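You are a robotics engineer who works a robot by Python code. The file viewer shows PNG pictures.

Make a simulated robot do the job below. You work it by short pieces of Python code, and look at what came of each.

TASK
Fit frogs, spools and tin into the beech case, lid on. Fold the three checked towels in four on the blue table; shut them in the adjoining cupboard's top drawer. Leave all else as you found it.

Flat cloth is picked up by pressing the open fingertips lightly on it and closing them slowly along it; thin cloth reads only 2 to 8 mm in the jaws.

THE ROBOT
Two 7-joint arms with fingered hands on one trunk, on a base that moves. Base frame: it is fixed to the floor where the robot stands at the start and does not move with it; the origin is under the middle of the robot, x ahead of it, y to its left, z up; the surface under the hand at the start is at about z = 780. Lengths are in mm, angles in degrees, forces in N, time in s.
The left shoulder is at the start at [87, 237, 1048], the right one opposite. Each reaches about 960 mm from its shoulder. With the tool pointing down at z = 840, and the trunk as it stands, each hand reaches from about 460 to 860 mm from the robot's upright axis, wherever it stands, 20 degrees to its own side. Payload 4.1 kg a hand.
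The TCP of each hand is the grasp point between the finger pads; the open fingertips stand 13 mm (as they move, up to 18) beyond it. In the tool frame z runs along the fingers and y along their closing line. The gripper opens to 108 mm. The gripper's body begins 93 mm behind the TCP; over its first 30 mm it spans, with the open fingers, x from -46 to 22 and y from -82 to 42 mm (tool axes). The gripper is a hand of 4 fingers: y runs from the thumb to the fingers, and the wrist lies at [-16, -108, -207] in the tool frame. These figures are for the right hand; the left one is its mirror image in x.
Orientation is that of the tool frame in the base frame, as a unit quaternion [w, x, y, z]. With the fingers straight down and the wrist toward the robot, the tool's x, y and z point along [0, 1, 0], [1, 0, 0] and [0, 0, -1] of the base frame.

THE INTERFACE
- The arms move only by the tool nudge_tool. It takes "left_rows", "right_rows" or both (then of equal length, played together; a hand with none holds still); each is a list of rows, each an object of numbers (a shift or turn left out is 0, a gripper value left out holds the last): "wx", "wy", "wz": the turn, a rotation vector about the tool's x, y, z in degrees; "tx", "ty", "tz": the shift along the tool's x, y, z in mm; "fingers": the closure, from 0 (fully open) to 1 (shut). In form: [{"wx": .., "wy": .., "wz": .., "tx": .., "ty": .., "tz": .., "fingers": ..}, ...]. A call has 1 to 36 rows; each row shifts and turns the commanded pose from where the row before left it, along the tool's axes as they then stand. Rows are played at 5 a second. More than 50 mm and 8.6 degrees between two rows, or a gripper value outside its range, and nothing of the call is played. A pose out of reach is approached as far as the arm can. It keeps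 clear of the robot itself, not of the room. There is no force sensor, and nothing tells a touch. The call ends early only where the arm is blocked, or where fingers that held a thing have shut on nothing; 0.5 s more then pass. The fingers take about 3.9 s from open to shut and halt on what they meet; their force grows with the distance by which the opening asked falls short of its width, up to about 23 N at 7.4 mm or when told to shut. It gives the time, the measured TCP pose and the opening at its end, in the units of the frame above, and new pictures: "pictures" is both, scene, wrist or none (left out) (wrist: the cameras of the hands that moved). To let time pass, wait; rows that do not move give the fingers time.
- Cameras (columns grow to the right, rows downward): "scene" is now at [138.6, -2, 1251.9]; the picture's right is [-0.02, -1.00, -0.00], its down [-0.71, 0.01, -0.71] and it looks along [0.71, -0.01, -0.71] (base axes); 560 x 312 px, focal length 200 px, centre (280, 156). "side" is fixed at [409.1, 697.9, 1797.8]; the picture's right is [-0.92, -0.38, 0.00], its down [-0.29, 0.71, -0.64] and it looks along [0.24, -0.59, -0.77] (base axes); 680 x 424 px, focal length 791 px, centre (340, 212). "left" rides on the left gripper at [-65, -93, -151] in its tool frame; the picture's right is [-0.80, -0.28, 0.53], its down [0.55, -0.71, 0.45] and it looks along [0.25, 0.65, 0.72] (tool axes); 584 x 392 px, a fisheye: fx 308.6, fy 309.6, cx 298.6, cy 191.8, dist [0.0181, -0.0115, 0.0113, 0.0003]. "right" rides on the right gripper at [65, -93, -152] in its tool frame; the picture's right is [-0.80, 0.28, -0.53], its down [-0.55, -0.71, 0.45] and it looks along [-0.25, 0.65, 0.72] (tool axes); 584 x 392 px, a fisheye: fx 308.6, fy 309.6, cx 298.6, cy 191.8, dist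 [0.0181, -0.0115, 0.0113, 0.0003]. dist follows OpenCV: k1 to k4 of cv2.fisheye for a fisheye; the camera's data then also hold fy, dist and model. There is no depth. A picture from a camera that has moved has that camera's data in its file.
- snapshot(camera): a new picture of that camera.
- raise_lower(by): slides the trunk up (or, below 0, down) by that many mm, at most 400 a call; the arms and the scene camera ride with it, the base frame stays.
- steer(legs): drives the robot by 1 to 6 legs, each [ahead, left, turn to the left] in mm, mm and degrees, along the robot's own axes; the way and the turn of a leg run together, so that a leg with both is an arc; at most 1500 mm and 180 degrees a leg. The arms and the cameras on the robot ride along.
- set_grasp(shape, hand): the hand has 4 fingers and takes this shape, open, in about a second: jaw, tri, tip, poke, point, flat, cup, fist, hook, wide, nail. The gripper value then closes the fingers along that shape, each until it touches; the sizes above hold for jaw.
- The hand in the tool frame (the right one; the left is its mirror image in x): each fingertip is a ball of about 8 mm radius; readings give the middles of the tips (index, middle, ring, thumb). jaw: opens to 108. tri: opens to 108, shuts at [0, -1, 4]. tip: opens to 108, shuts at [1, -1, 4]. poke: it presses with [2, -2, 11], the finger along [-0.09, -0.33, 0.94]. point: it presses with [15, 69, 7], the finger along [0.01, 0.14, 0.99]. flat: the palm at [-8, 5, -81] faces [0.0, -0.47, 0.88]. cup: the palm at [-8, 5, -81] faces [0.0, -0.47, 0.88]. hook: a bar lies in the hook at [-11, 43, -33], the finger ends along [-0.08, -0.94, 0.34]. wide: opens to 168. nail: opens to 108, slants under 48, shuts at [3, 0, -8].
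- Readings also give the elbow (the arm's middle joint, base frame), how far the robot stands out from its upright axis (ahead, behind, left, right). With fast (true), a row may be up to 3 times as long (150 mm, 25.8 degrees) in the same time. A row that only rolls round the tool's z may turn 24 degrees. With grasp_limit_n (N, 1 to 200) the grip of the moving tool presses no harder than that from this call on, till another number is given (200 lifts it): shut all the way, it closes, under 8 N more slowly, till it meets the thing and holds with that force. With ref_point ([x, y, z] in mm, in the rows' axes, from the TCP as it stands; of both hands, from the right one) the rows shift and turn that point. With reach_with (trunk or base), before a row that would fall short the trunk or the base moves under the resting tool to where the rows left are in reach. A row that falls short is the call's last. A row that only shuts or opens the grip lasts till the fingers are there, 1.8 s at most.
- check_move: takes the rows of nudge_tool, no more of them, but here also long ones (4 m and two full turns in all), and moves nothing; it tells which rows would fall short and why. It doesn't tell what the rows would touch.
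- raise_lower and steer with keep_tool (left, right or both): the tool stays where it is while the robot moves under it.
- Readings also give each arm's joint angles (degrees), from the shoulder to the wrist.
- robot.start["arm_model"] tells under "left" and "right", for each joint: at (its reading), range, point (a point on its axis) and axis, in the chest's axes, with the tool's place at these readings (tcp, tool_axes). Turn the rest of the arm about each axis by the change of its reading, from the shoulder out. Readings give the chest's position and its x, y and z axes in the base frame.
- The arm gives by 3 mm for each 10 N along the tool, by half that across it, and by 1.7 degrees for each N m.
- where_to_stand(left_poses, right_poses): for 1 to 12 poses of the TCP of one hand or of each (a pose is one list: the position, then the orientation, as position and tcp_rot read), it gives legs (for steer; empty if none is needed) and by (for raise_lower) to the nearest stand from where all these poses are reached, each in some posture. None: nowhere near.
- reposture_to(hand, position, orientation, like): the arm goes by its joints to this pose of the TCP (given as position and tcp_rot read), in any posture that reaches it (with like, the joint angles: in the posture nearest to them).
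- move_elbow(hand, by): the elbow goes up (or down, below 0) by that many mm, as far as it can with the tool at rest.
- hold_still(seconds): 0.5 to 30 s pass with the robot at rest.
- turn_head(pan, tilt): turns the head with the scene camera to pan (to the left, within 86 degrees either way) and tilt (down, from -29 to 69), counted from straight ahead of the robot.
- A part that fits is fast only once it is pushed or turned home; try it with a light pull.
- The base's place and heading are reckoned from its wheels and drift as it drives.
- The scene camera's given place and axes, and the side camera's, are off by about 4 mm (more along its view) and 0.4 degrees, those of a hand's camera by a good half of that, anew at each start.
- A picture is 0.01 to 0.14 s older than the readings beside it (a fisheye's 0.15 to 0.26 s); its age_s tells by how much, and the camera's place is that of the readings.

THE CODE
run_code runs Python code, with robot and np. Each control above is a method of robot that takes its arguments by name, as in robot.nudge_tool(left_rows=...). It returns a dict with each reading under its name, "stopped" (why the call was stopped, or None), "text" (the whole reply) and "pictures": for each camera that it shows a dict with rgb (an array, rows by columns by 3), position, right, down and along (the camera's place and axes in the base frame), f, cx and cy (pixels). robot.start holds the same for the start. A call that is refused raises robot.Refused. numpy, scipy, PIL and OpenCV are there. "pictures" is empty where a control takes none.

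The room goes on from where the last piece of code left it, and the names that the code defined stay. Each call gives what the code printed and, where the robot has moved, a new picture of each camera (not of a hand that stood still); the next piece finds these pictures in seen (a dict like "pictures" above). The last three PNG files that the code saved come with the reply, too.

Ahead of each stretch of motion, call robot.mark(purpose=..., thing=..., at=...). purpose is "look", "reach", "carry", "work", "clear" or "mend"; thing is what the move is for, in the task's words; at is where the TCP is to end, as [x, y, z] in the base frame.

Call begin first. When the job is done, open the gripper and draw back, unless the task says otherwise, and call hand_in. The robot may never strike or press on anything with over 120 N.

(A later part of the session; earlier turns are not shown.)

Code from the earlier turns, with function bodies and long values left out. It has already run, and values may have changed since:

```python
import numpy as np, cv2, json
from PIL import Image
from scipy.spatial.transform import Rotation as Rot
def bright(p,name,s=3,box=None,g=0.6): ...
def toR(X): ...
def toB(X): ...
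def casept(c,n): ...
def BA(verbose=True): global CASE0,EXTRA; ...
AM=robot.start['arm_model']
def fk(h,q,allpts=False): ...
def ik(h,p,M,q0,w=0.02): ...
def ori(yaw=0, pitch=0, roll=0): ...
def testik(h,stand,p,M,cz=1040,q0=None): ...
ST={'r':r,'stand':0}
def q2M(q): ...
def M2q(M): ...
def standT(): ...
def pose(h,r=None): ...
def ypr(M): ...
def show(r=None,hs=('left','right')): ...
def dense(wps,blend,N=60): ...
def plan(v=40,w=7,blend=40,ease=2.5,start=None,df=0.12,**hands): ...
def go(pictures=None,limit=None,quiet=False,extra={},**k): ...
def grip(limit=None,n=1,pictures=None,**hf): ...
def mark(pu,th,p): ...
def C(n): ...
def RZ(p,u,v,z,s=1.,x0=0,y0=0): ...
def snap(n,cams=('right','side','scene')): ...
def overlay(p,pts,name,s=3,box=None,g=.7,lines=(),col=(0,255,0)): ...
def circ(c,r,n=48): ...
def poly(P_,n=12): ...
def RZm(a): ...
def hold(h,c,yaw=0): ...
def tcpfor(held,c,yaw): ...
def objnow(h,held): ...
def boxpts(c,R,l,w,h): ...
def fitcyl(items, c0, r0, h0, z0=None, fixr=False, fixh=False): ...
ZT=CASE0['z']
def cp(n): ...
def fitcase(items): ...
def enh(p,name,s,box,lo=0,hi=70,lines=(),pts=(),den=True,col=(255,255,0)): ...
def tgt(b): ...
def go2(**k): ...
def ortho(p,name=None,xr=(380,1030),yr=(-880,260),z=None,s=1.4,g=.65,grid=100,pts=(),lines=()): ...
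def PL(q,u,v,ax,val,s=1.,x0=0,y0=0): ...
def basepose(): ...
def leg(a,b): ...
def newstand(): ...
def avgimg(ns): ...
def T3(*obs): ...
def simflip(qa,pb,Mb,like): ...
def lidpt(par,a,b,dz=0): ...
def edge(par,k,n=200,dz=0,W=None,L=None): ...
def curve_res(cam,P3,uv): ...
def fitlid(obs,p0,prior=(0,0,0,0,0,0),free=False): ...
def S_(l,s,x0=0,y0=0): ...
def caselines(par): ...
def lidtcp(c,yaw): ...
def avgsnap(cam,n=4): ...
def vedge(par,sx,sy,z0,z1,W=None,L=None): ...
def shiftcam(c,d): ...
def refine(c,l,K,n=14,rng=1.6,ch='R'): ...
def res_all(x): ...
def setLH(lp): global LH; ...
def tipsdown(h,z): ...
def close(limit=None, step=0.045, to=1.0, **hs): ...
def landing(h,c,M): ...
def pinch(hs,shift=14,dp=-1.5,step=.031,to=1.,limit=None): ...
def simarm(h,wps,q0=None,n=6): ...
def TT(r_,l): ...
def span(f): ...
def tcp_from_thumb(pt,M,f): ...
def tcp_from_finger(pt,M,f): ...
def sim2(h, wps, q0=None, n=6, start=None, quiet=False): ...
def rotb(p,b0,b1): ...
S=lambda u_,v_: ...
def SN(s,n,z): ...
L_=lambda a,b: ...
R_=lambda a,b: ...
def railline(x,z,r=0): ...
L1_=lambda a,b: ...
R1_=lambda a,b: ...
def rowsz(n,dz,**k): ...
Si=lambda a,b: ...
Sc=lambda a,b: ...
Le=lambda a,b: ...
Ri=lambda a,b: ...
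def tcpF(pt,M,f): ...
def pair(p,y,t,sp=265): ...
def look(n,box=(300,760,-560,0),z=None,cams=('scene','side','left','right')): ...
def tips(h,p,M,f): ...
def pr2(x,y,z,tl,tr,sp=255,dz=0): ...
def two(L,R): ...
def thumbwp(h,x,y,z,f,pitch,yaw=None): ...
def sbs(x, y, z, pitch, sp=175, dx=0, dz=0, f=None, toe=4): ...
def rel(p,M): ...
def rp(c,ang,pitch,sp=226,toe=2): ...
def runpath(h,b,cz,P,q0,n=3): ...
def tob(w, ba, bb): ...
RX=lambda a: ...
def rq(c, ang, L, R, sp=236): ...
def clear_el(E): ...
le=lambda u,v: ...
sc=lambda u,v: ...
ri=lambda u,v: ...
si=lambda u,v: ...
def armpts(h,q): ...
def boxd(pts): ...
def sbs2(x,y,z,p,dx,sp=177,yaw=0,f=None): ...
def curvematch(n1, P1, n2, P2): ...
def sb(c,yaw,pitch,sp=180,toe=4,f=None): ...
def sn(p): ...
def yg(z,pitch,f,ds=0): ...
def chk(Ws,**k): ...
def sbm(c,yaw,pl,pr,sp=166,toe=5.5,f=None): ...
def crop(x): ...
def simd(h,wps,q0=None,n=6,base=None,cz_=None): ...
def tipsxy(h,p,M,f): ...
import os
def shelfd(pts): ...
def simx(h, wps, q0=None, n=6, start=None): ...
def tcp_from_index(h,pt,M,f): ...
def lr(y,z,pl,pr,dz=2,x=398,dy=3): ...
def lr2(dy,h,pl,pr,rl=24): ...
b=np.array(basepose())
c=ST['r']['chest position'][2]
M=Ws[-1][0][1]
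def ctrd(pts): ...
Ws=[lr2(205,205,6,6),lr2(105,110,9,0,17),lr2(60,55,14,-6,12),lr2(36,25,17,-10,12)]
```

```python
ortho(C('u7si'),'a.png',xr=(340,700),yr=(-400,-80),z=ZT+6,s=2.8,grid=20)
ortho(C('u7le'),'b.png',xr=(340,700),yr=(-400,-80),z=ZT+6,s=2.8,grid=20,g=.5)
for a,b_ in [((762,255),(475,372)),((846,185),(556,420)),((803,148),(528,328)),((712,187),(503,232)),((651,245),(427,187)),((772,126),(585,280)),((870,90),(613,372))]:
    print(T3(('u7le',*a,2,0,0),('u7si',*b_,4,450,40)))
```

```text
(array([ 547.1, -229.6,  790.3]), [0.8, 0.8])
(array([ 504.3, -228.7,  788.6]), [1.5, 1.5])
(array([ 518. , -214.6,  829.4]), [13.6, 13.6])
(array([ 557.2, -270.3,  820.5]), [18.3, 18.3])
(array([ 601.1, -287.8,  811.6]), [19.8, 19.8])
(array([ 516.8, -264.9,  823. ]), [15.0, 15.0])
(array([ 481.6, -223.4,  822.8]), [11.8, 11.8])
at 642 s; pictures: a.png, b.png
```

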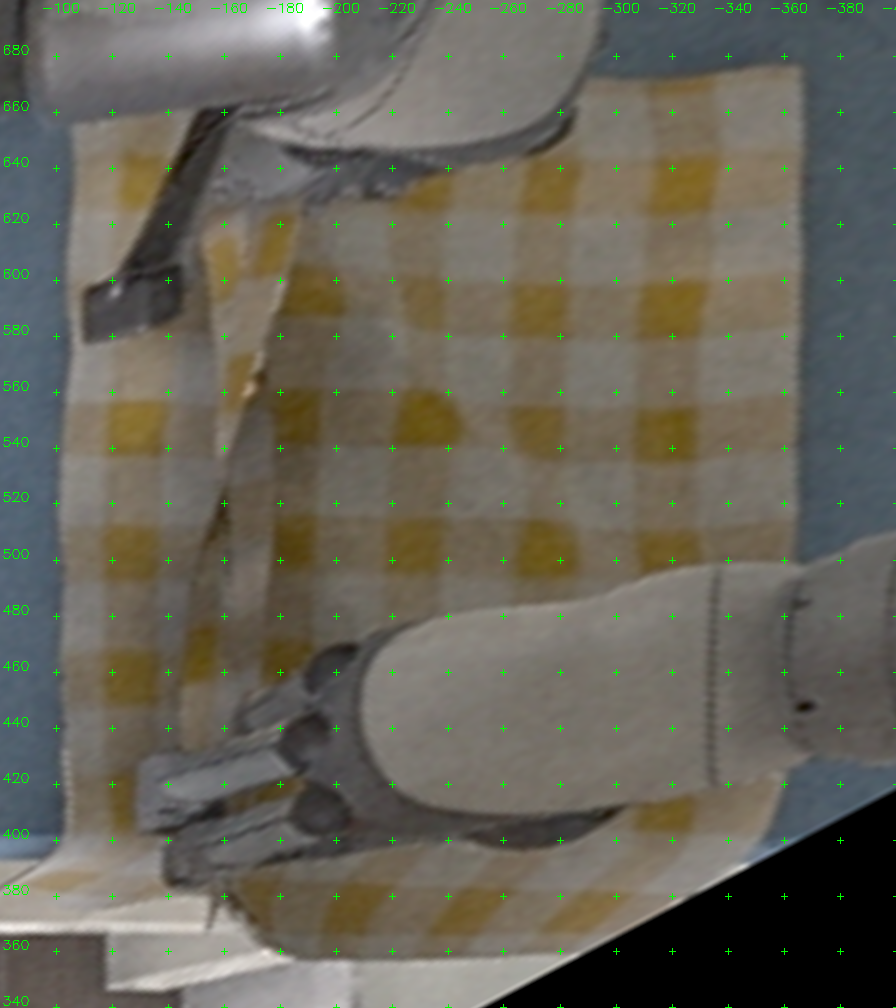

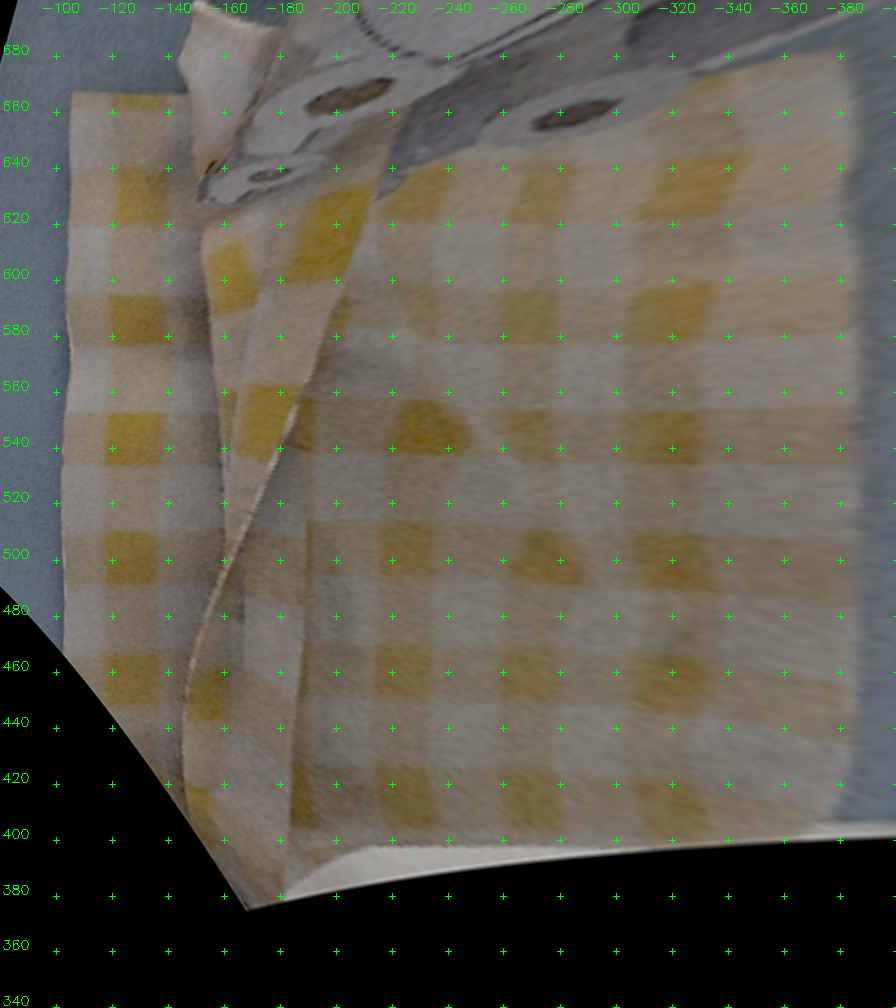

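```python
def relh(h):
    p,M=pose(h)
    return [(p+[0,3,0],M,.85),(p+[0,19,11],M,.74),(p+[0,26,45],M,.68),(p+[0,26,90],M,.6)]
mark('clear','yellow checked towel',pose('left')[0]+[0,26,90])
go2(left=relh('left'),right=relh('right'),v=[4,7,16,22],blend=8,df=.06)
look('u8')
ortho(C('u8sc'),'a.png',xr=(320,720),yr=(-420,-40),z=ZT+5,s=2.4,grid=50); bright(C('u8si'),'b.png',4,(450,40,680,250)); bright(C('u8le'),'c.png',2,g=.5)
```

```text
left [ 625.5 -119.   899.2] ypr [-91.   17.2  11.7] w 43.5 q [  95.    68.8 -102.9   97.2  -22.5   26.2  100.5] elb [ 399.2  309.6 1136. ]
right [ 392.5 -114.6  897.2] ypr [89.  -9.9 -0.1] w 43.2 q [ 133.1   38.  -125.7  113.3  -14.5   26.9  117.3] elb [ 253.6 -438.1 1311. ]
t 645.9 stopped None chest [ -34.7  -95.2 1016.5]
at 646 s; pictures: scene, right, left, side, a.png, b.png, c.png
```

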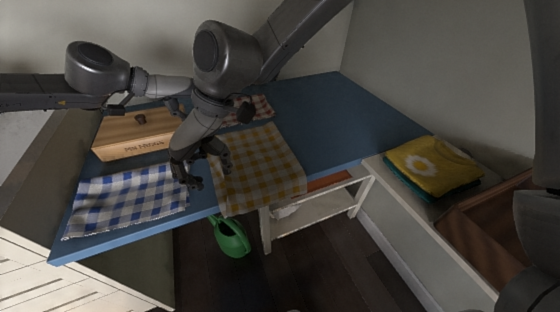

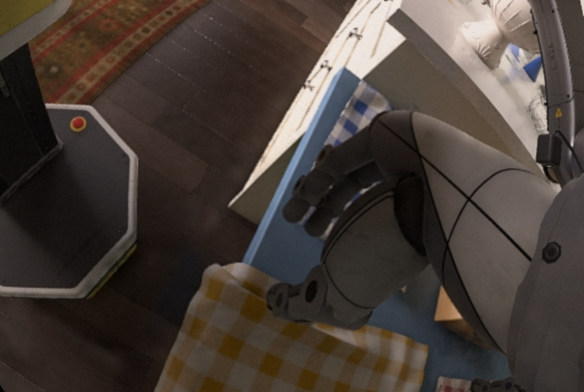

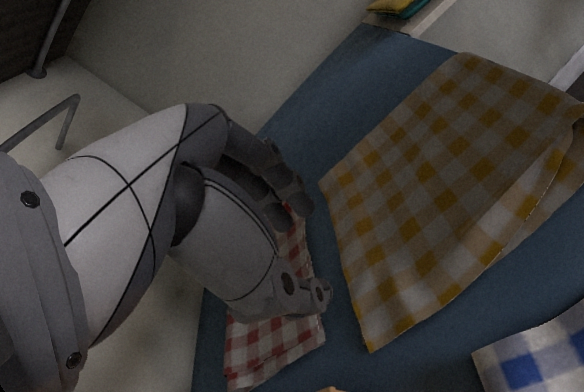

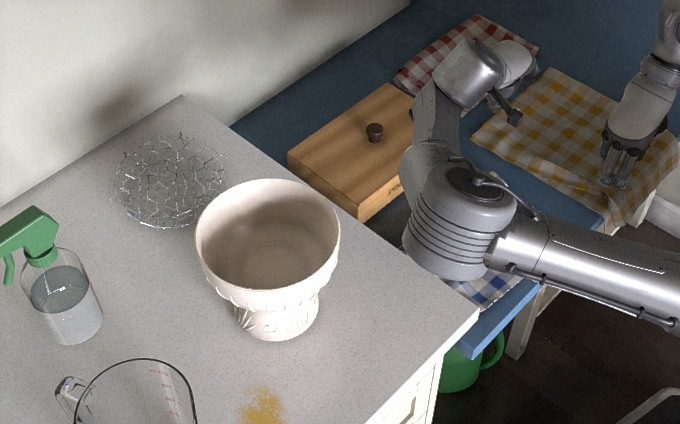

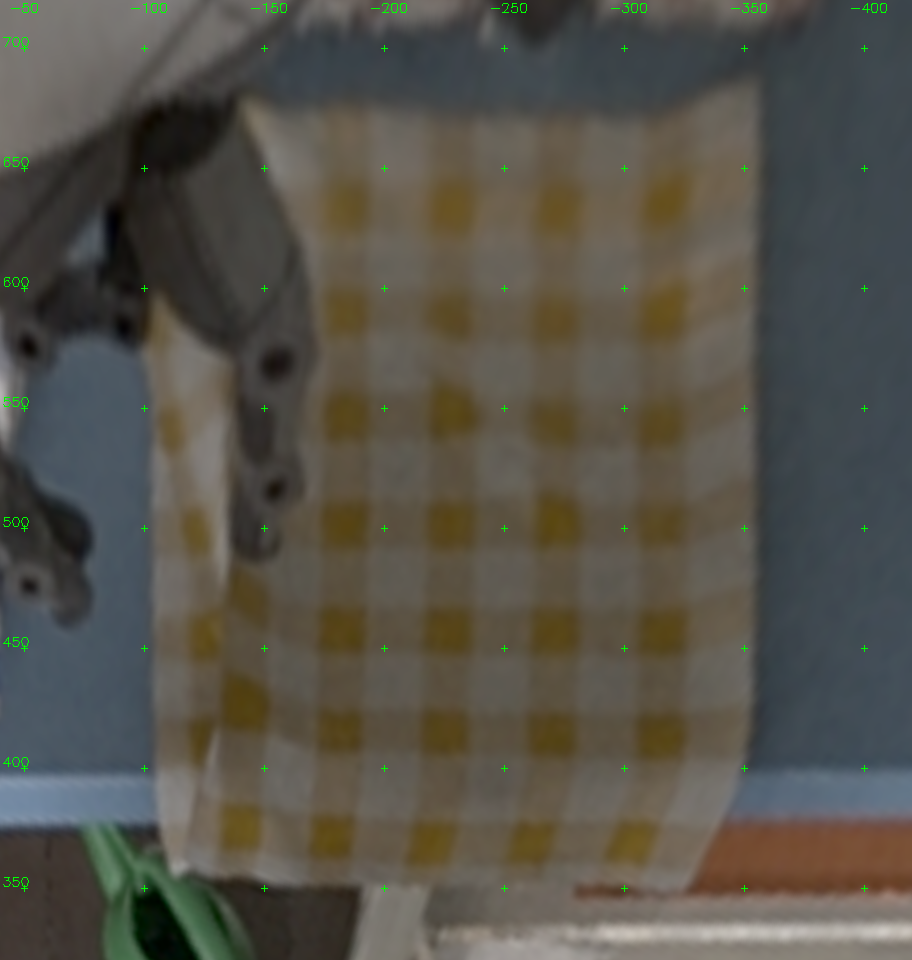

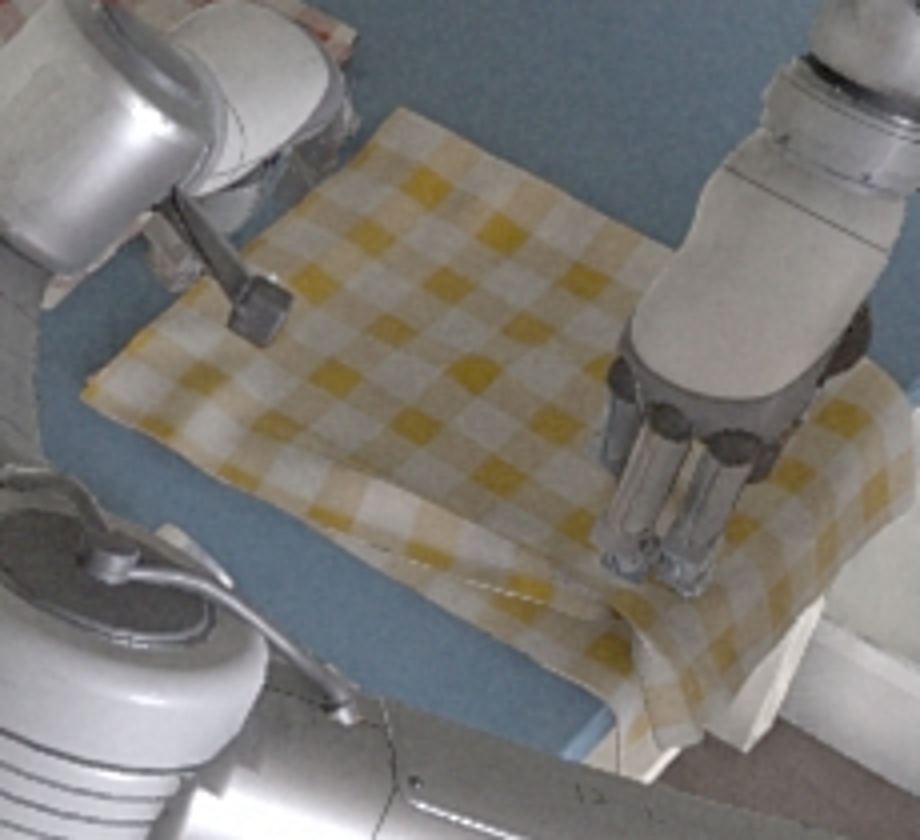

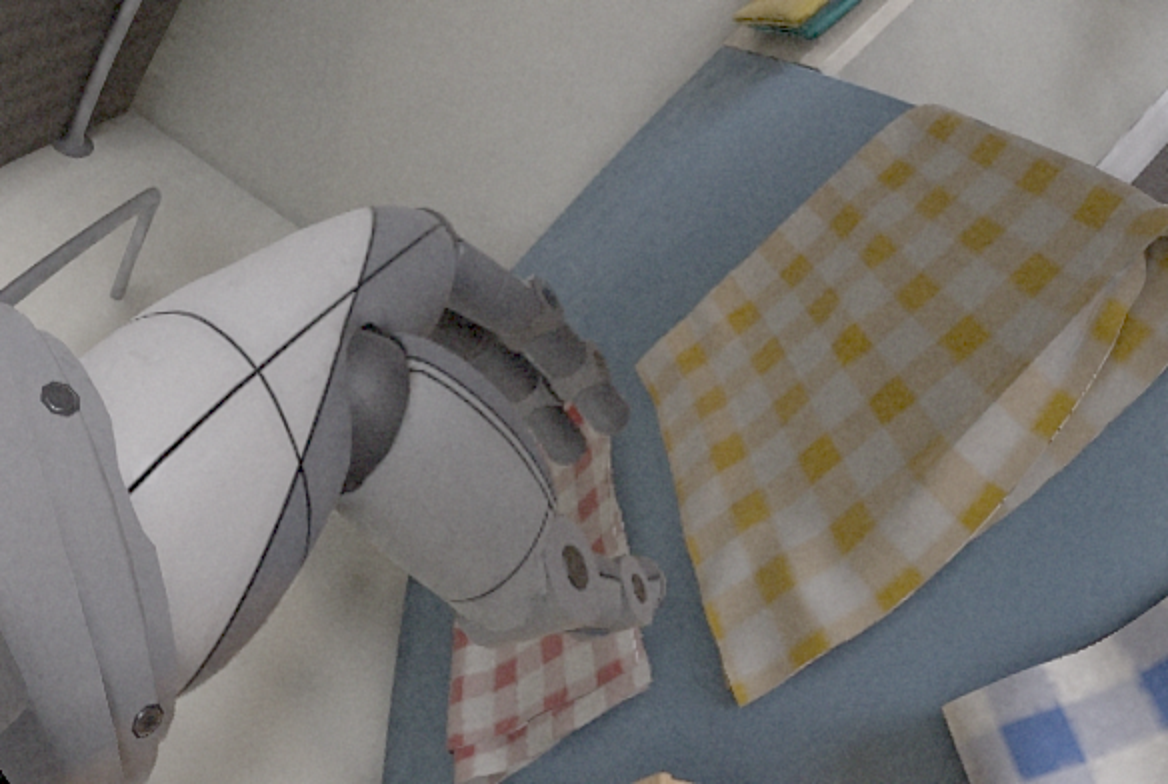

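```python
bright(C('u8si'),'a.png',12,(560,160,650,240),g=.6); bright(C('u8ri'),'b.png',5,(140,240,340,392),g=.45); bright(C('u8sc'),'c.png',12,(195,160,275,230),g=.5)
```

```text
at 646 s; pictures: a.png, b.png, c.png
```

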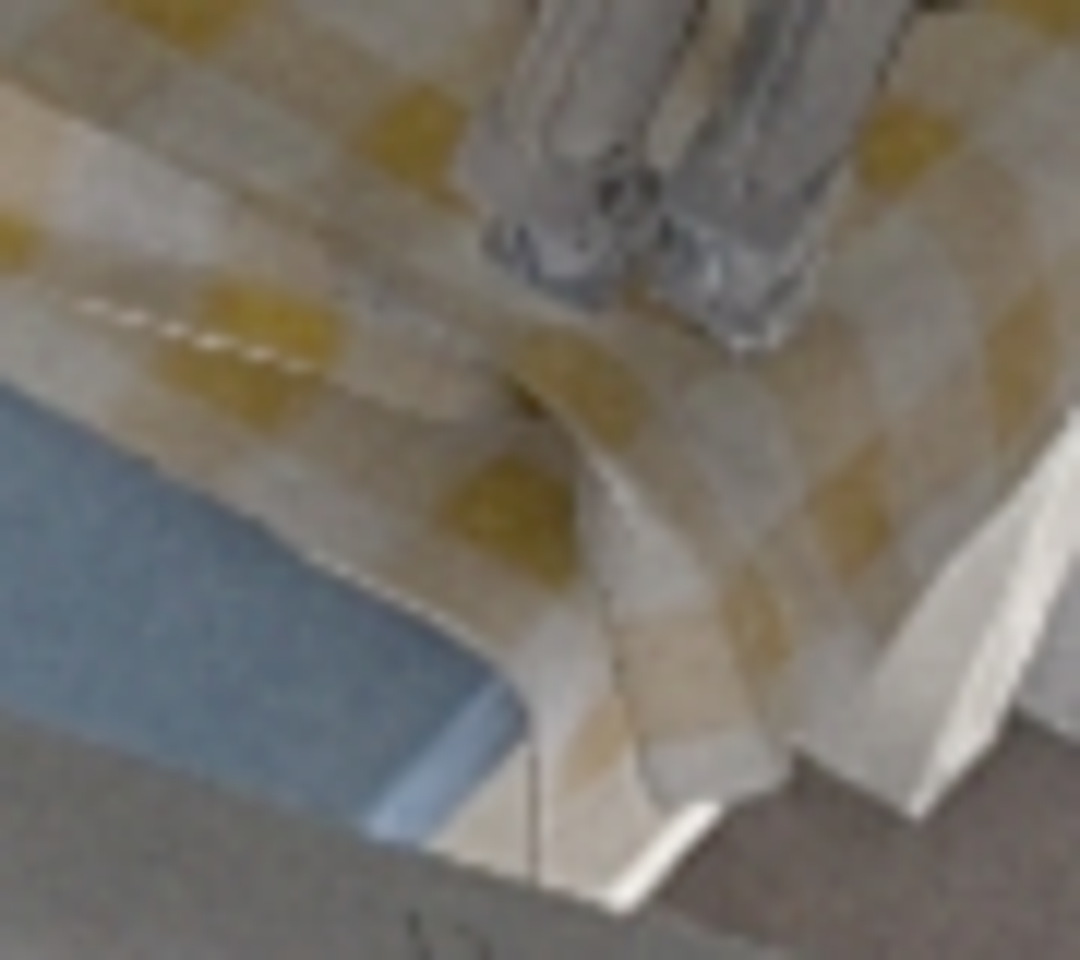

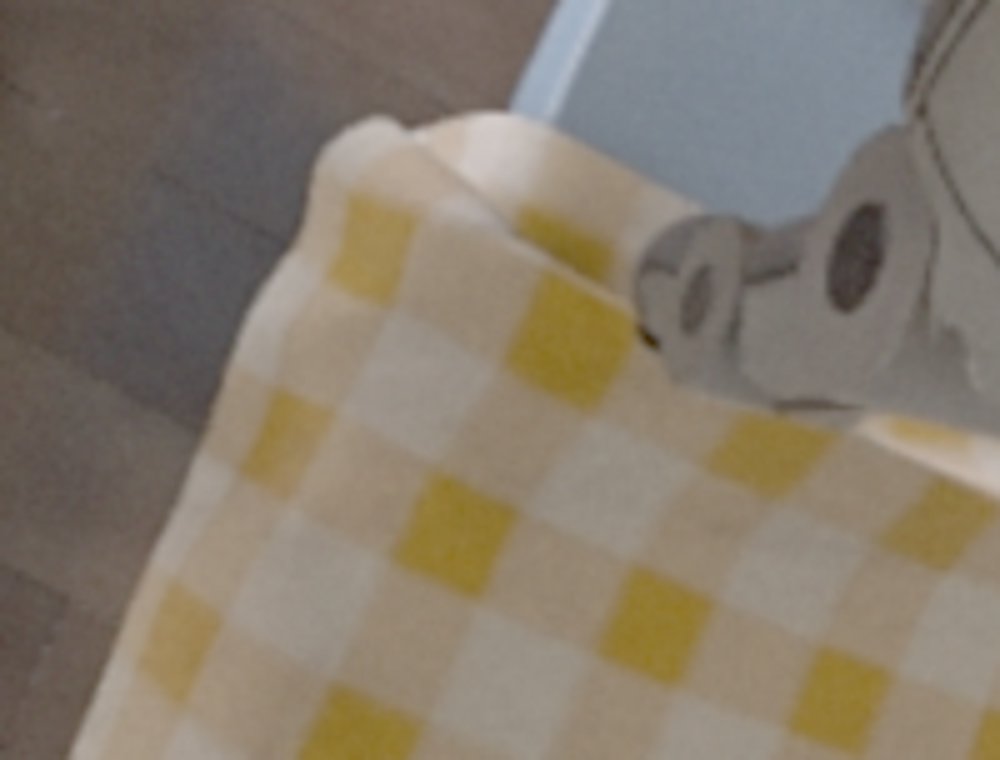

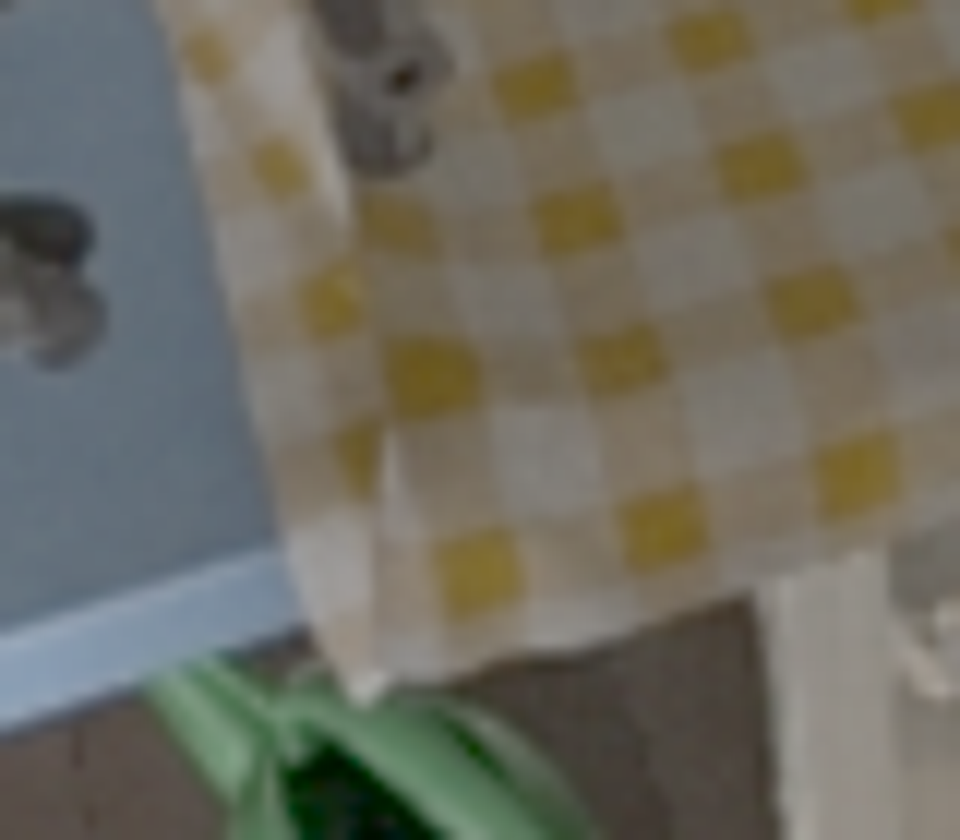

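```python
print(AM['right'].keys())
def circle(h,B,cc,p,M,nseed=60,seed=0):
    rs=np.random.RandomState(seed); rg=np.array(AM[h]['range'],float); out=[]
    for i in range(nseed):
        q0=rg[:,0]+rs.rand(7)*(rg[:,1]-rg[:,0]); q0[3]=rs.uniform(40,130)
        q,e,pts=testik(h,B,p,M,cc,q0)
        if e<1: out.append((q,pts))
    return out
```

```text
dict_keys(['at', 'range', 'point', 'axis', 'slides', 'tcp', 'tool_axes'])
at 646 s; pictures: none, as the robot has not moved
```

```python
keyR=[thumbwp('right',360,-322,703,0,66),thumbwp('right',417,-322,701,0,67),thumbwp('right',386,-322,781,.66,60)]
keyL=[thumbwp('left',360,-140,703,0,66),thumbwp('left',417,-140,701,0,67)]
print([k[0].round() for k in keyR])
for B,cc in (((-175,-50,-4),1017),((-175,-50,-4),1148),((-175,20,-10),1017),((-175,20,-10),1100),((-200,40,-14),1017)):
    for k in keyR[:1]+keyR[2:]:
        S=circle('right',np.array(B,float),cc,k[0],k[1],40)
        S=[s for s in S if abs(s[0][4])<120]
        bd=[boxd(s[1]) for s in S]; E=np.array([s[1][3] for s in S])
        print(B,cc,len(S),'min box',round(min(bd)),'elY',E[:,1].min().round(),'elZ',E[:,2].min().round(),E[:,2].max().round(),'low-box z',sorted([int(e[2]) for e,d in zip(E,bd) if d<75])[::3])
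    S=circle('left',np.array(B,float),cc,keyL[0][0],keyL[0][1],20); print('   left',len(S))
```

```text
[array([ 382., -322.,  760.]), array([ 438., -322.,  759.]), array([ 397., -322.,  805.])]
(-175, -50, -4) 1017 16 min box 0 elY -627.0 elZ 635.0 996.0 low-box z [756, 802, 889]
(-175, -50, -4) 1017 14 min box 0 elY -637.0 elZ 634.0 982.0 low-box z [771, 849, 982]
   left 11
(-175, -50, -4) 1148 23 min box 1 elY -593.0 elZ 768.0 1040.0 low-box z [826, 884, 907, 978]
(-175, -50, -4) 1148 16 min box 0 elY -607.0 elZ 766.0 1097.0 low-box z [891, 927, 1035]
   left 10
(-175, 20, -10) 1017 16 min box 0 elY -580.0 elZ 634.0 1028.0 low-box z [803, 849, 958]
(-175, 20, -10) 1017 15 min box 0 elY -590.0 elZ 636.0 1006.0 low-box z [776, 866, 1005]
   left 12
(-175, 20, -10) 1100 23 min box 23 elY -564.0 elZ 717.0 1048.0 low-box z [826, 875, 901, 979]
(-175, 20, -10) 1100 19 min box 22 elY -574.0 elZ 717.0 1097.0 low-box z [877, 917, 1035]
   left 11
(-200, 40, -14) 1017 15 min box 13 elY -557.0 elZ 636.0 1038.0 low-box z [797, 839, 961]
(-200, 40, -14) 1017 20 min box 19 elY -567.0 elZ 644.0 1038.0 low-box z [766, 849, 1013]
   left 12
at 646 s; pictures: none, as the robot has not moved
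```

```python
def allpts(h,q,B,cc):
    Rz=RZm(B[2]); c=np.array([B[0],B[1],cc])+Rz@[5,0,0]; P_,M,pts=fk(h,q,True)
    return Rz@P_+c,Rz@M,pts@Rz.T+c
def jsim(h,q0,q1,B,cc,n=10):
    for t in np.linspace(0,1,n+1):
        q=np.array(q0)+(np.array(q1)-q0)*t; P_,M,pts=allpts(h,q,B,cc)
        print(round(t,1),'tcp',P_.round(),'el',pts[3].round(),'wr',pts[5].round(),'box',round(boxd(pts)),'ctr',ctrd(pts))
B7=np.array((-175,-45,-4.)); cc=1017
pR=np.array((330,-322,790.)); MRg=ori(4,60,0); pL=np.array((330,-142,790.)); MLg=ori(-4,60,0)
S=sorted([s for s in circle('right',B7,cc,pR,MRg,60) if abs(s[0][4])<120],key=lambda s:s[1][3][2])
for s in S[:14]: print(s[0].round(),s[1][3].round(),round(boxd(s[1])))
S2=sorted([s for s in circle('left',B7,cc,pL,MLg,40) if abs(s[0][4])<120],key=lambda s:s[1][3][2])
for s in S2: print('L',s[0].round(),s[1][3].round())
```

```text
[-15.  -0.  -7. 141.  12. -30. -11.] [-190. -278.  639.] 211
[-15.  -0.  -7. 141.  12. -30. -11.] [-190. -277.  639.] 211
[-15.  -0.  -7. 141.  12. -30. -11.] [-190. -277.  639.] 211
[-15.  -0.  -7. 141.  12. -30. -11.] [-190. -277.  639.] 211
[-15.   1.  -8. 141.  10. -30.  -8.] [-192. -285.  640.] 211
[-15.   2.  -8. 140.   9. -29.  -7.] [-193. -288.  640.] 211
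[-15.   4.  -9. 140.   5. -28.  -3.] [-195. -301.  640.] 211
[ -12.  -12.   20.  128. -116.   39.  119.] [-160. -217.  642.] 211
[-15.  12. -14. 136. -12. -23.  19.] [-202. -353.  647.] 211
[-15.  12. -14. 136. -13. -23.  20.] [-202. -355.  647.] 210
[-15.  13. -14. 136. -14. -23.  21.] [-202. -358.  648.] 207
[-14.  26. -18. 130. -43. -22.  60.] [-198. -442.  673.] 123
[-14.  27. -19. 130. -44. -22.  62.] [-197. -446.  675.] 119
[-13.  32. -21. 129. -52. -24.  73.] [-192. -475.  689.] 90
L [   1.   -2.  -49.  131.  115.   56. -139.] [-61. 148. 636.]
L [   0.   -3.  -48.  131.  115.   55. -140.] [-67. 143. 637.]
L [  2.  -4. -55. 109. -82. -55.  66.] [-57. 135. 638.]
L [  1.  -5. -54. 109. -83. -54.  66.] [-65. 130. 638.]
L [   8.    3.  -53.  131.  116.   66. -135.] [-12. 174. 641.]
L [ 11.   2. -61. 109. -77. -67.  69.] [ -3. 165. 643.]
L [ 13.   3. -62. 109. -76. -69.  70.] [ 12. 172. 646.]
L [  14.    6.  -56.  131.  116.   73. -132.] [ 25. 191. 649.]
L [ 15.   5. -64. 110. -74. -73.  71.] [ 30. 179. 651.]
L [ 21.   8. -69. 110. -71. -80.  73.] [ 65. 192. 663.]
L [-17. -20. -43. 108. -98. -28.  67.] [-168.   41.  671.]
L [  23.   10.  -62.  131.  118.   83. -127.] [ 82. 209. 671.]
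L [ 27.  10. -74. 110. -67. -87.  76.] [102. 201. 681.]
L [ 32.  12. -78. 111. -64. -92.  79.] [132. 206. 699.]
L [ 34.  13. -79. 111. -63. -94.  80.] [141. 206. 705.]
L [ 34.  13. -80. 111. -62. -95.  80.] [145. 207. 708.]
L [  39.   14.  -84.  112.  -59. -100.   83.] [173. 207. 729.]
L [  44.   15.  -88.  112.  -55. -105.   86.] [194. 205. 749.]
L [  51.   16.  -95.  113.  -49. -112.   92.] [227. 198. 784.]
L [  51.   16.  -95.  113.  -49. -112.   92.] [227. 198. 784.]
at 646 s; pictures: none, as the robot has not moved
```

```python
B7=np.array((-235,-40,-4.)); cc=1117
pR=np.array((325,-322,800.)); MRg=ori(4,58,0); pL=np.array((325,-142,800.)); MLg=ori(-4,58,0)
qR=np.array(ST['r']['right_joint angles']); qL=np.array(ST['r']['left_joint angles'])
q1,e,pts=testik('right',B7,pR,MRg,cc,np.array([-5,5,-8,125,0,-30,0.])); print(q1.round(),e,pts[3].round())
jsim('right',qR,q1,B7,cc)
for s0 in ([30,10,-60,110,-50,-80,70.],[15,5,-30,115,-30,-50,40.]):
    q2,e,pts=testik('left',B7,pL,MLg,cc,np.array(s0)); print(q2.round(),e,pts[3].round())
jsim('left',qL,q2,B7,cc)
```

```text
[-12.   5.  -9. 121.   4. -15.  -1.] 0.003903223044357559 [-232. -309.  737.]
0.0 tcp [ 193.    1. 1006.] el [ 111. -330. 1414.] wr [ 213.  -69. 1228.] box 566 ctr (491, 576)
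0.1 tcp [144.  65. 972.] el [ 168. -333. 1336.] wr [ 203.  -40. 1173.] box 507 ctr (442, 547)
0.2 tcp [100. 123. 973.] el [ 205. -338. 1246.] wr [ 189.  -21. 1135.] box 432 ctr (414, 536)
0.3 tcp [  76.  167. 1003.] el [ 218. -346. 1150.] wr [ 179.  -13. 1111.] box 351 ctr (402, 535)
0.4 tcp [  86.  191. 1051.] el [ 208. -353. 1053.] wr [ 178.  -20. 1096.] box 276 ctr (400, 538)
0.5 tcp [ 132.  184. 1097.] el [ 174. -358.  961.] wr [ 188.  -42. 1080.] box 222 ctr (403, 548)
0.6 tcp [ 206.  142. 1119.] el [ 119. -359.  879.] wr [ 202.  -83. 1054.] box 206 ctr (417, 570)
0.7 tcp [ 290.   63. 1100.] el [  47. -356.  812.] wr [ 212. -139. 1011.] box 209 ctr (448, 610)
0.8 tcp [ 355.  -48. 1033.] el [ -40. -347.  765.] wr [ 204. -207.  953.] box 218 ctr (504, 672)
0.9 tcp [ 374. -181.  926.] el [-135. -331.  739.] wr [ 167. -282.  884.] box 234 ctr (585, 755)
1.0 tcp [ 325. -322.  800.] el [-232. -309.  737.] wr [  94. -354.  818.] box 211 ctr (682, 855)
[ 26.  12. -71.  95. -67. -78.  91.] 0.0071012950252171796 [ 37. 216. 779.]
[ 12.   3. -56.  93. -80. -60.  85.] 0.019774802675153802 [-51. 180. 745.]
0.0 tcp [ 424.   30. 1012.] el [ 151.  431. 1239.] wr [ 375.  189. 1178.] box 836 ctr (276, 271)
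0.1 tcp [429. -16. 954.] el [ 180.  410. 1192.] wr [ 372.  146. 1113.] box 775 ctr (227, 264)
0.2 tcp [422. -64. 904.] el [ 199.  389. 1136.] wr [ 357.  106. 1051.] box 717 ctr (186, 263)
0.3 tcp [ 409. -111.  865.] el [ 206.  368. 1074.] wr [332.  69. 993.] box 665 ctr (157, 275)
0.4 tcp [ 391. -154.  839.] el [ 201.  346. 1011.] wr [300.  35. 943.] box 618 ctr (150, 300)
0.5 tcp [ 373. -189.  825.] el [182. 324. 948.] wr [264.   4. 901.] box 577 ctr (172, 336)
0.6 tcp [ 358. -211.  820.] el [152. 299. 889.] wr [225. -25. 869.] box 543 ctr (212, 380)
0.7 tcp [ 348. -218.  820.] el [111. 273. 838.] wr [187. -51. 846.] box 515 ctr (261, 431)
0.8 tcp [ 342. -208.  820.] el [ 61. 244. 796.] wr [151. -74. 831.] box 491 ctr (317, 487)
0.9 tcp [ 336. -182.  814.] el [  7. 214. 765.] wr [120. -93. 822.] box 472 ctr (375, 548)
1.0 tcp [ 325. -142.  800.] el [-51. 180. 745.] wr [  94. -110.  818.] box 455 ctr (435, 610)
at 646 s; pictures: none, as the robot has not moved
```

```python
b=np.array(basepose()); st=tob(pose('right'),b,B7); st=(st[0]+[0,0,100],st[1]); print(st[0])
for pm,Mm in (((330,-170,1000),ori(55,20,0)),((350,-200,980),ori(40,25,0)),((380,-150,960),ori(40,40,0)),((400,-250,980),ori(20,20,0))):
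    qm=simx('right',[(B7,cc,pm,Mm)],q0=qR,start=(B7,cc,*st))
    P=[allpts('right',qm+(q1-qm)*t,B7,cc) for t in np.linspace(0,1,11)]
    print('   tcp',[x[0].round().astype(int).tolist() for x in P[2:10:2]],'box',round(min(boxd(x[2]) for x in P)),'elYmin',round(min(x[2][3][1] for x in P)))
```

```text
[195.6   1.4 997.2]
right [ 330 -170 1000] q [ 105.   73. -118.  119.  -16.    2.  114.] e 0.0 el [  51. -568. 1278.] shelf 114 box 344 q6 [ 2. 22.]
   tcp [[292, -46, 954], [267, 36, 967], [302, 23, 999], [363, -109, 956]] box 94 elYmin -568
right [ 350 -200  980] q [ 102.   75. -121.  122.  -23.  -15.  125.] e 0.0 el [  43. -579. 1266.] shelf 112 box 315 q6 [-15.  19.]
   tcp [[310, -70, 931], [279, 19, 942], [306, 15, 976], [361, -110, 943]] box 87 elYmin -579
right [ 380 -150  960] q [ 77.  68. -97. 117. -39. -25. 129.] e 0.0 el [  77. -581. 1155.] shelf 143 box 228 q6 [-25.  17.]
   tcp [[348, -61, 936], [335, -23, 944], [353, -56, 948], [370, -164, 905]] box 67 elYmin -581
right [ 400 -250  980] q [ 121.   66. -144.  120.  -10.  -26.  136.] e 0.0 el [  61. -521. 1341.] shelf 102 box 356 q6 [-26.  18.]
   tcp [[329, -75, 884], [255, 61, 888], [269, 86, 956], [352, -54, 951]] box 131 elYmin -521
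at 646 s; pictures: none, as the robot has not moved
```

```python
mark('reach','yellow checked towel',pL)
r=robot.steer(legs=[leg(basepose(),B7)]);ST['r']=r;newstand()
r=robot.raise_lower(by=100);ST['r']=r; show()
b=np.array(basepose()); c=ST['r']['chest position'][2]; print(b)
L=[((395,-70,915),ori(-50,36,8),.4),((330,-135,800),ori(-4,58,0),.1)]
simx('left',[(b,c,*w[:2]) for w in L])
go2(left=L,v=30,blend=60)
```

```text
left [428.7  28.2 998. ] ypr [-83.1  17.4  11.9] w 43.5 q [  94.2   70.8 -102.    99.6  -22.8   25.3   99.9] elb [ 135.8  432.4 1235. ]
right [197.3  -0.4 995.8] ypr [97.2 -9.9  0.1] w 43.2 q [ 134.4   36.9 -125.6  114.1  -14.3   25.9  118.6] elb [ 100.8 -328.5 1416. ]
t 649.7 stopped None chest [-218.7  -48.4 1117.8]
[-223.7  -48.    -3.6]
left [395 -70 915] q [  78.   57. -102.  119.  -25.  -40.  110.] e 0.0 el [ 202.  393. 1134.] shelf 448 box 667 q6 [-40.  15.]
left [ 330 -135  800] q [  53.   18. -102.  100.  -43. -106.  110.] e 0.0 el [183. 211. 894.] shelf 594 box 462 q6 [-106.  -55.]
NOT MOVED: left hand would fall short: row 7, 8, 9, 10, 11, 12, 13, 14 (row 7: the arm would meet the other arm; short by 10.0 mm and 3.0 degrees; another posture of the arm reaches the last pose; with reach_with the robot looks for a place from which the rows are in reach)
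left fingertips at the last pose, as now bent (base frame): [[276.0, -258.0, 824.0], [283.0, -242.0, 824.0], [289.0, -223.0, 826.0], [25
Traceback (most recent call last):
  File "code325", line 7, in <module>
    go2(left=L,v=30,blend=60)
    ~~~^^^^^^^^^^^^^^^^^^^^^^
  File "code47", line 5, in go2
    if 'every row is in reach' not in t: print('NOT MOVED:',t[:400]); raise RuntimeError('out of reach')
                                                                      ^^^^^^^^^^^^^^^^^^^^^^^^^^^^^^^^^^
RuntimeError: out of reach
at 650 s; pictures: scene, right, left, side
```

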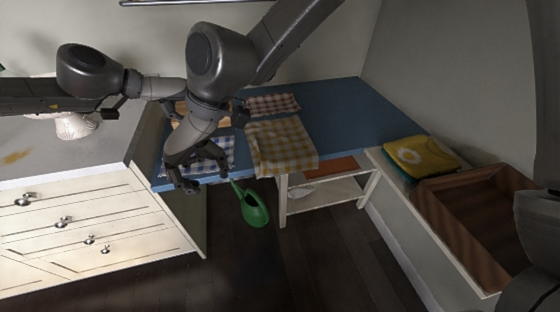

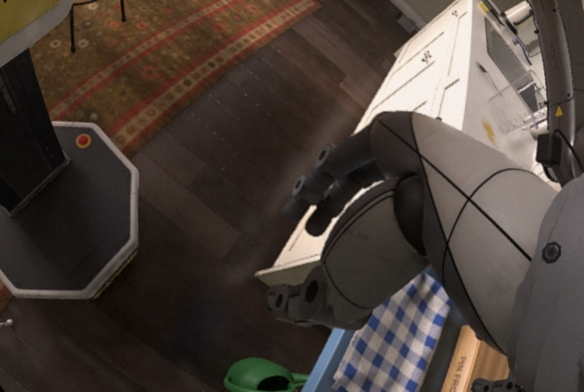

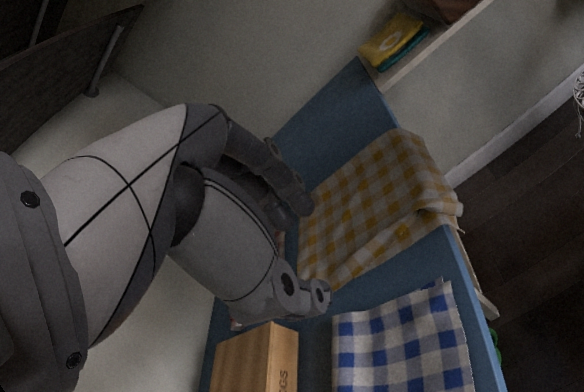

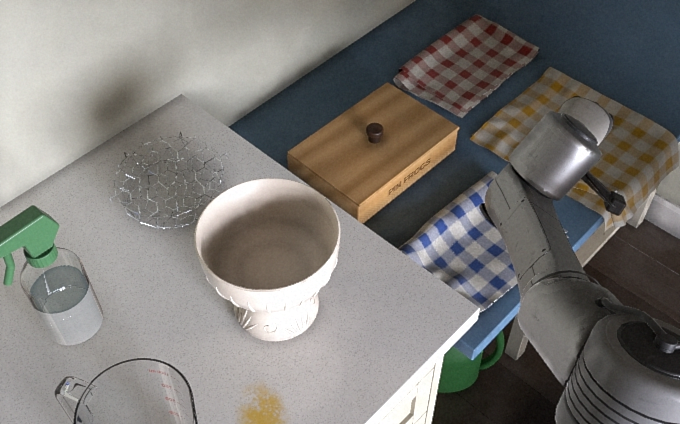

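```python
pR=np.array((328,-322,800.)); qR=np.array(ST['r']['right_joint angles'])
q1,e,pts=testik('right',b,pR,MRg,c,np.array([-5,5,-8,125,0,-30,0.])); print(q1.round())
for pm,Mm in (((260,-170,1060),ori(80,0,0)),((280,-200,1080),ori(70,5,0)),((300,-230,1090),ori(70,10,0))):
    R=[((np.array(pm)+pose('right')[0])/2+[0,-30,15],Mm,.3),(pm,Mm,.1)]
    qm=simx('right',[(b,c,*w[:2]) for w in R])
    P=[allpts('right',qm+(q1-qm)*t,b,c) for t in np.linspace(0,1,11)]
    print('   tcp',[x[0].round().astype(int).tolist() for x in P[2:10:2]],'box',round(min(boxd(x[2]) for x in P)),'elYmin',round(min(x[2][3][1] for x in P)))
    rows,path=plan(left=L,right=R,v=30,blend=60); print(robot.check_move(**rows)['text'][:120])
```

```text
[-13.   4. -10. 123.   3. -14.  -1.]
right [ 229. -115. 1043.] q [ 133.   61. -133.  122.  -16.   24.  119.] e 0.0 el [  64. -476. 1404.] shelf 124 box 487 q6 [24. 25.]
right [ 260 -170 1060] q [ 132.   66. -134.  115.  -16.   34.  114.] e 0.0 el [  45. -509. 1392.] shelf 92 box 471 q6 [26. 34.]
   tcp [[219, -29, 979], [176, 85, 992], [231, 93, 1055], [352, -59, 1012]] box 132 elYmin -509
every row is in reach
left fingertips at the last pose, as now bent (base frame): [[276.0, -258.0, 824.0], [283.0, -242.
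right [ 239. -130. 1053.] q [ 135.   66. -136.  125.  -15.   17.  123.] e 0.0 el [  41. -502. 1401.] shelf 98 box 472 q6 [17. 24.]
right [ 280 -200 1080] q [ 134.   73. -137.  116.  -15.   31.  117.] e 0.0 el [  16. -538. 1384.] shelf 66 box 459 q6 [19. 31.]
   tcp [[251, -59, 990], [203, 63, 984], [241, 84, 1041], [352, -59, 1007]] box 120 elYmin -538
every row is in reach
left fingertips at the last pose, as now bent (base frame): [[276.0, -258.0, 824.0], [283.0, -242.
right [ 249. -145. 1058.] q [ 129.   71. -132.  125.  -15.   17.  118.] e 0.0 el [  34. -537. 1372.] shelf 71 box 443 q6 [17. 24.]
right [ 300 -230 1090] q [ 128.   78. -132.  112.  -14.   34.  111.] e 0.0 el [   6. -568. 1354.] shelf 60 box 435 q6 [20. 34.]
   tcp [[283, -87, 1000], [241, 36, 984], [268, 59, 1027], [359, -75, 993]] box 103 elYmin -568
every row is in reach
left fingertips at the last pose, as now bent (base frame): [[276.0, -258.0, 825.0], [283.0, -241.
at 650 s; pictures: scene, side
```

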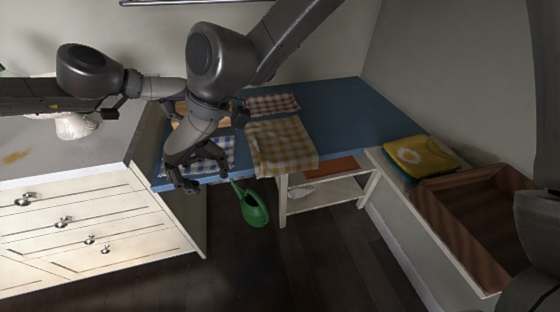

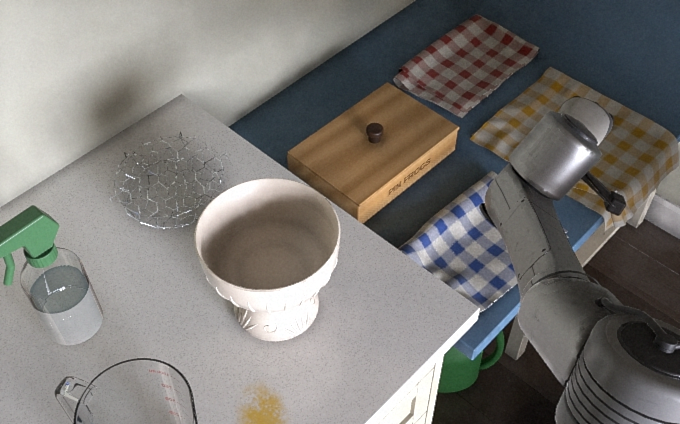

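```python
def segpts(h,q,B,cc):
    P_,M,pts=allpts(h,q,B,cc); sx=-1 if h=='left' else 1
    cam=P_+M@[65*sx,-93,-151]; kn=P_+M@[0,30,-80]
    S=np.vstack([np.linspace(pts[2],pts[3],4),np.linspace(pts[3],pts[4],3),np.linspace(pts[4],pts[5],5),np.linspace(pts[5],kn,4),np.linspace(kn,P_,3),[cam]])
    R=np.r_[[60]*4,[60]*3,[50]*5,[50]*4,[45,40,40],25]
    return S,R
def armgap(qr,ql,B,cc):
    A,ra=segpts('right',qr,B,cc); Bq,rb=segpts('left',ql,B,cc)
    return (np.linalg.norm(A[:,None]-Bq[None],axis=2)-ra[:,None]-rb[None]).min()
qL=np.array(ST['r']['left_joint angles']); qL2=np.array([53,18,-102,100,-43,-106,110.])
res=[]
for tgt,Mt in ((pR,MRg),(np.array((340,-300,900.)),ori(8,55,0)),(np.array((360,-260,950.)),ori(15,60,0)),(np.array((330,-300,900.)),ori(8,40,0))):
    for q,pts in circle('right',b,c,tgt,Mt,50,1):
        if pts[3][2]>860 or boxd(pts)<110 or abs(q[4])>125: continue
        Q=[qR+(q-qR)*t for t in np.linspace(0,1,13)]; P=[allpts('right',x,b,c) for x in Q]
        T=np.array([x[0] for x in P]); d=T[-1]-T[0]; tt=np.clip((T-T[0])@d/(d@d),0,1); dev=np.linalg.norm(T-T[0]-tt[:,None]*d,axis=1).max()
        res.append((round(dev),tgt.tolist(),q.round().tolist(),pts[3].round().tolist(),round(min(boxd(x[2]) for x in P)),round(min(armgap(x,qL,b,c) for x in Q))))
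for x in sorted(res)[:14]: print(x)
```

```text
(161, [328.0, -322.0, 800.0], [-11.0, 20.0, -12.0, 110.0, -78.0, -7.0, 95.0], [-224.0, -412.0, 758.0], 138, 27)
(163, [340.0, -300.0, 900.0], [-2.0, 27.0, -21.0, 130.0, -22.0, -33.0, 43.0], [-163.0, -455.0, 771.0], 107, 22)
(179, [360.0, -260.0, 950.0], [4.0, 24.0, -21.0, 131.0, -12.0, -32.0, 34.0], [-117.0, -440.0, 768.0], 124, 23)
(180, [340.0, -300.0, 900.0], [-3.0, 22.0, -19.0, 131.0, -16.0, -33.0, 33.0], [-166.0, -426.0, 759.0], 132, 17)
(190, [340.0, -300.0, 900.0], [-3.0, 19.0, -17.0, 132.0, -12.0, -34.0, 28.0], [-167.0, -410.0, 753.0], 146, 16)
(198, [360.0, -260.0, 950.0], [3.0, 19.0, -18.0, 133.0, -5.0, -34.0, 23.0], [-120.0, -409.0, 756.0], 150, 19)
(202, [330.0, -300.0, 900.0], [4.0, 18.0, -15.0, 139.0, 1.0, -62.0, 18.0], [-118.0, -404.0, 755.0], 155, 2)
(203, [340.0, -300.0, 900.0], [-3.0, 16.0, -15.0, 133.0, -8.0, -35.0, 20.0], [-167.0, -387.0, 747.0], 163, 15)
(203, [360.0, -260.0, 950.0], [3.0, 18.0, -17.0, 133.0, -3.0, -34.0, 20.0], [-120.0, -401.0, 753.0], 157, 18)
(203, [360.0, -260.0, 950.0], [3.0, 18.0, -17.0, 133.0, -3.0, -34.0, 20.0], [-120.0, -400.0, 753.0], 158, 18)
(208, [340.0, -300.0, 900.0], [-4.0, 14.0, -14.0, 133.0, -6.0, -35.0, 18.0], [-167.0, -378.0, 744.0], 170, 15)
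(218, [328.0, -322.0, 800.0], [-13.0, 6.0, -11.0, 121.0, -2.0, -13.0, 5.0], [-230.0, -317.0, 740.0], 202, -2)
(218, [328.0, -322.0, 800.0], [-13.0, 6.0, -11.0, 121.0, -2.0, -13.0, 5.0], [-230.0, -317.0, 740.0], 202, -2)
(223, [328.0, -322.0, 800.0], [-13.0, 4.0, -10.0, 122.0, 3.0, -14.0, -1.0], [-229.0, -309.0, 739.0], 206, -5)
at 650 s; pictures: none, as the robot has not moved
```

```python
def quatB(M):
    Rb=np.array([toB(M[:,i]) for i in range(3)]).T; x,y,z,w=Rot.from_matrix(Rb).as_quat(); return [float(w),float(x),float(y),float(z)]
print(quatB(pose('right')[1]),ST['r']['right_tcp_rot'],toB(pose('right')[0]),ST['r']['right_position'])
mark('reach','yellow checked towel',pR)
r=robot.reposture_to(hand='right',position=[float(x) for x in toB(pR)],orientation=quatB(MRg),like=[-11,20,-12,110,-70,-8,88]); ST['r']=r; show()
```

```text
[-0.010995371922426002, 0.11495161555263551, 0.9895834730183403, -0.08596381684805783] [-0.011, 0.115, 0.99, -0.086] [184.8 -69.2 995.8] [184.8, -69.2, 995.8]
left [427.5  28.1 999.2] ypr [-83.2  17.5  11.9] w 43.5 q [  94.    70.8 -101.8   99.5  -22.6   25.4   99.7] elb [ 135.8  432.4 1234. ]
right [ 364.3 -158.7  854. ] ypr [25.9 53.8  4.2] w 43.2 q [ 35.   54.2 -68.1 113.  -60.8 -35.9 119.1] elb [  -1.3 -578.8  934. ]
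t 653.1 stopped stopped (right hand): the arm was blocked; the commanded pose is now the measured one chest [-220.2  -48.1 1117.7]
at 653 s; pictures: scene, right, side
```

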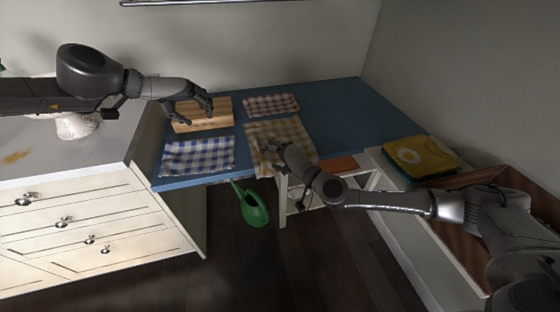

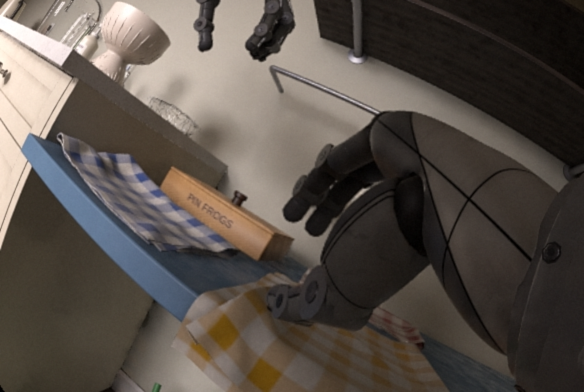

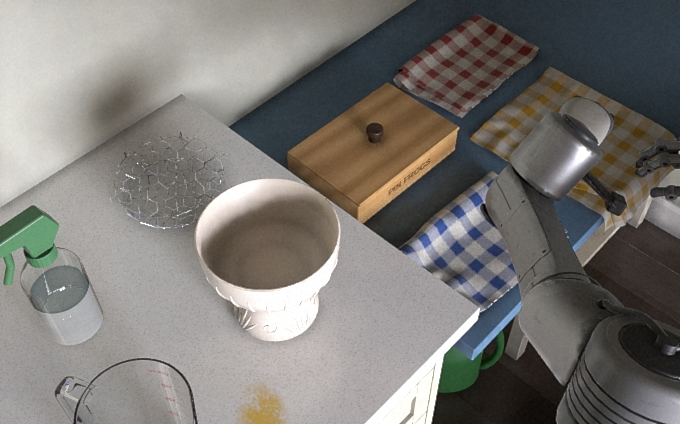

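```python
look('v0',cams=('scene','side'))
def bx(n,f): ortho(C(n),f,xr=(-200,420),yr=(-920,-480),z=880,s=1.5,grid=50,g=.5)
bx('u5sc','a.png'); bx('v0sc','b.png'); bx('s1sc','c.png')
im=np.hstack([np.array(Image.open(x)) for x in('c.png','a.png','b.png')]); Image.fromarray(im).save('d.png')
for x in('a.png','b.png','c.png'): os.remove(x)
bright(C('v0sc'),'e.png',4,(340,110,560,312),g=.5)
q=np.array(ST['r']['right_joint angles']); print(armpts('right',q).round(), boxd(armpts('right',q)))
```

```text
[[-166. -217. 1118.]
 [-158. -290. 1122.]
 [-111. -382. 1071.]
 [  20. -576.  938.]
 [  89. -501.  894.]
 [ 174. -284.  898.]
 [ 221. -256.  900.]] 44.40972900808489
at 653 s; pictures: d.png, e.png
```

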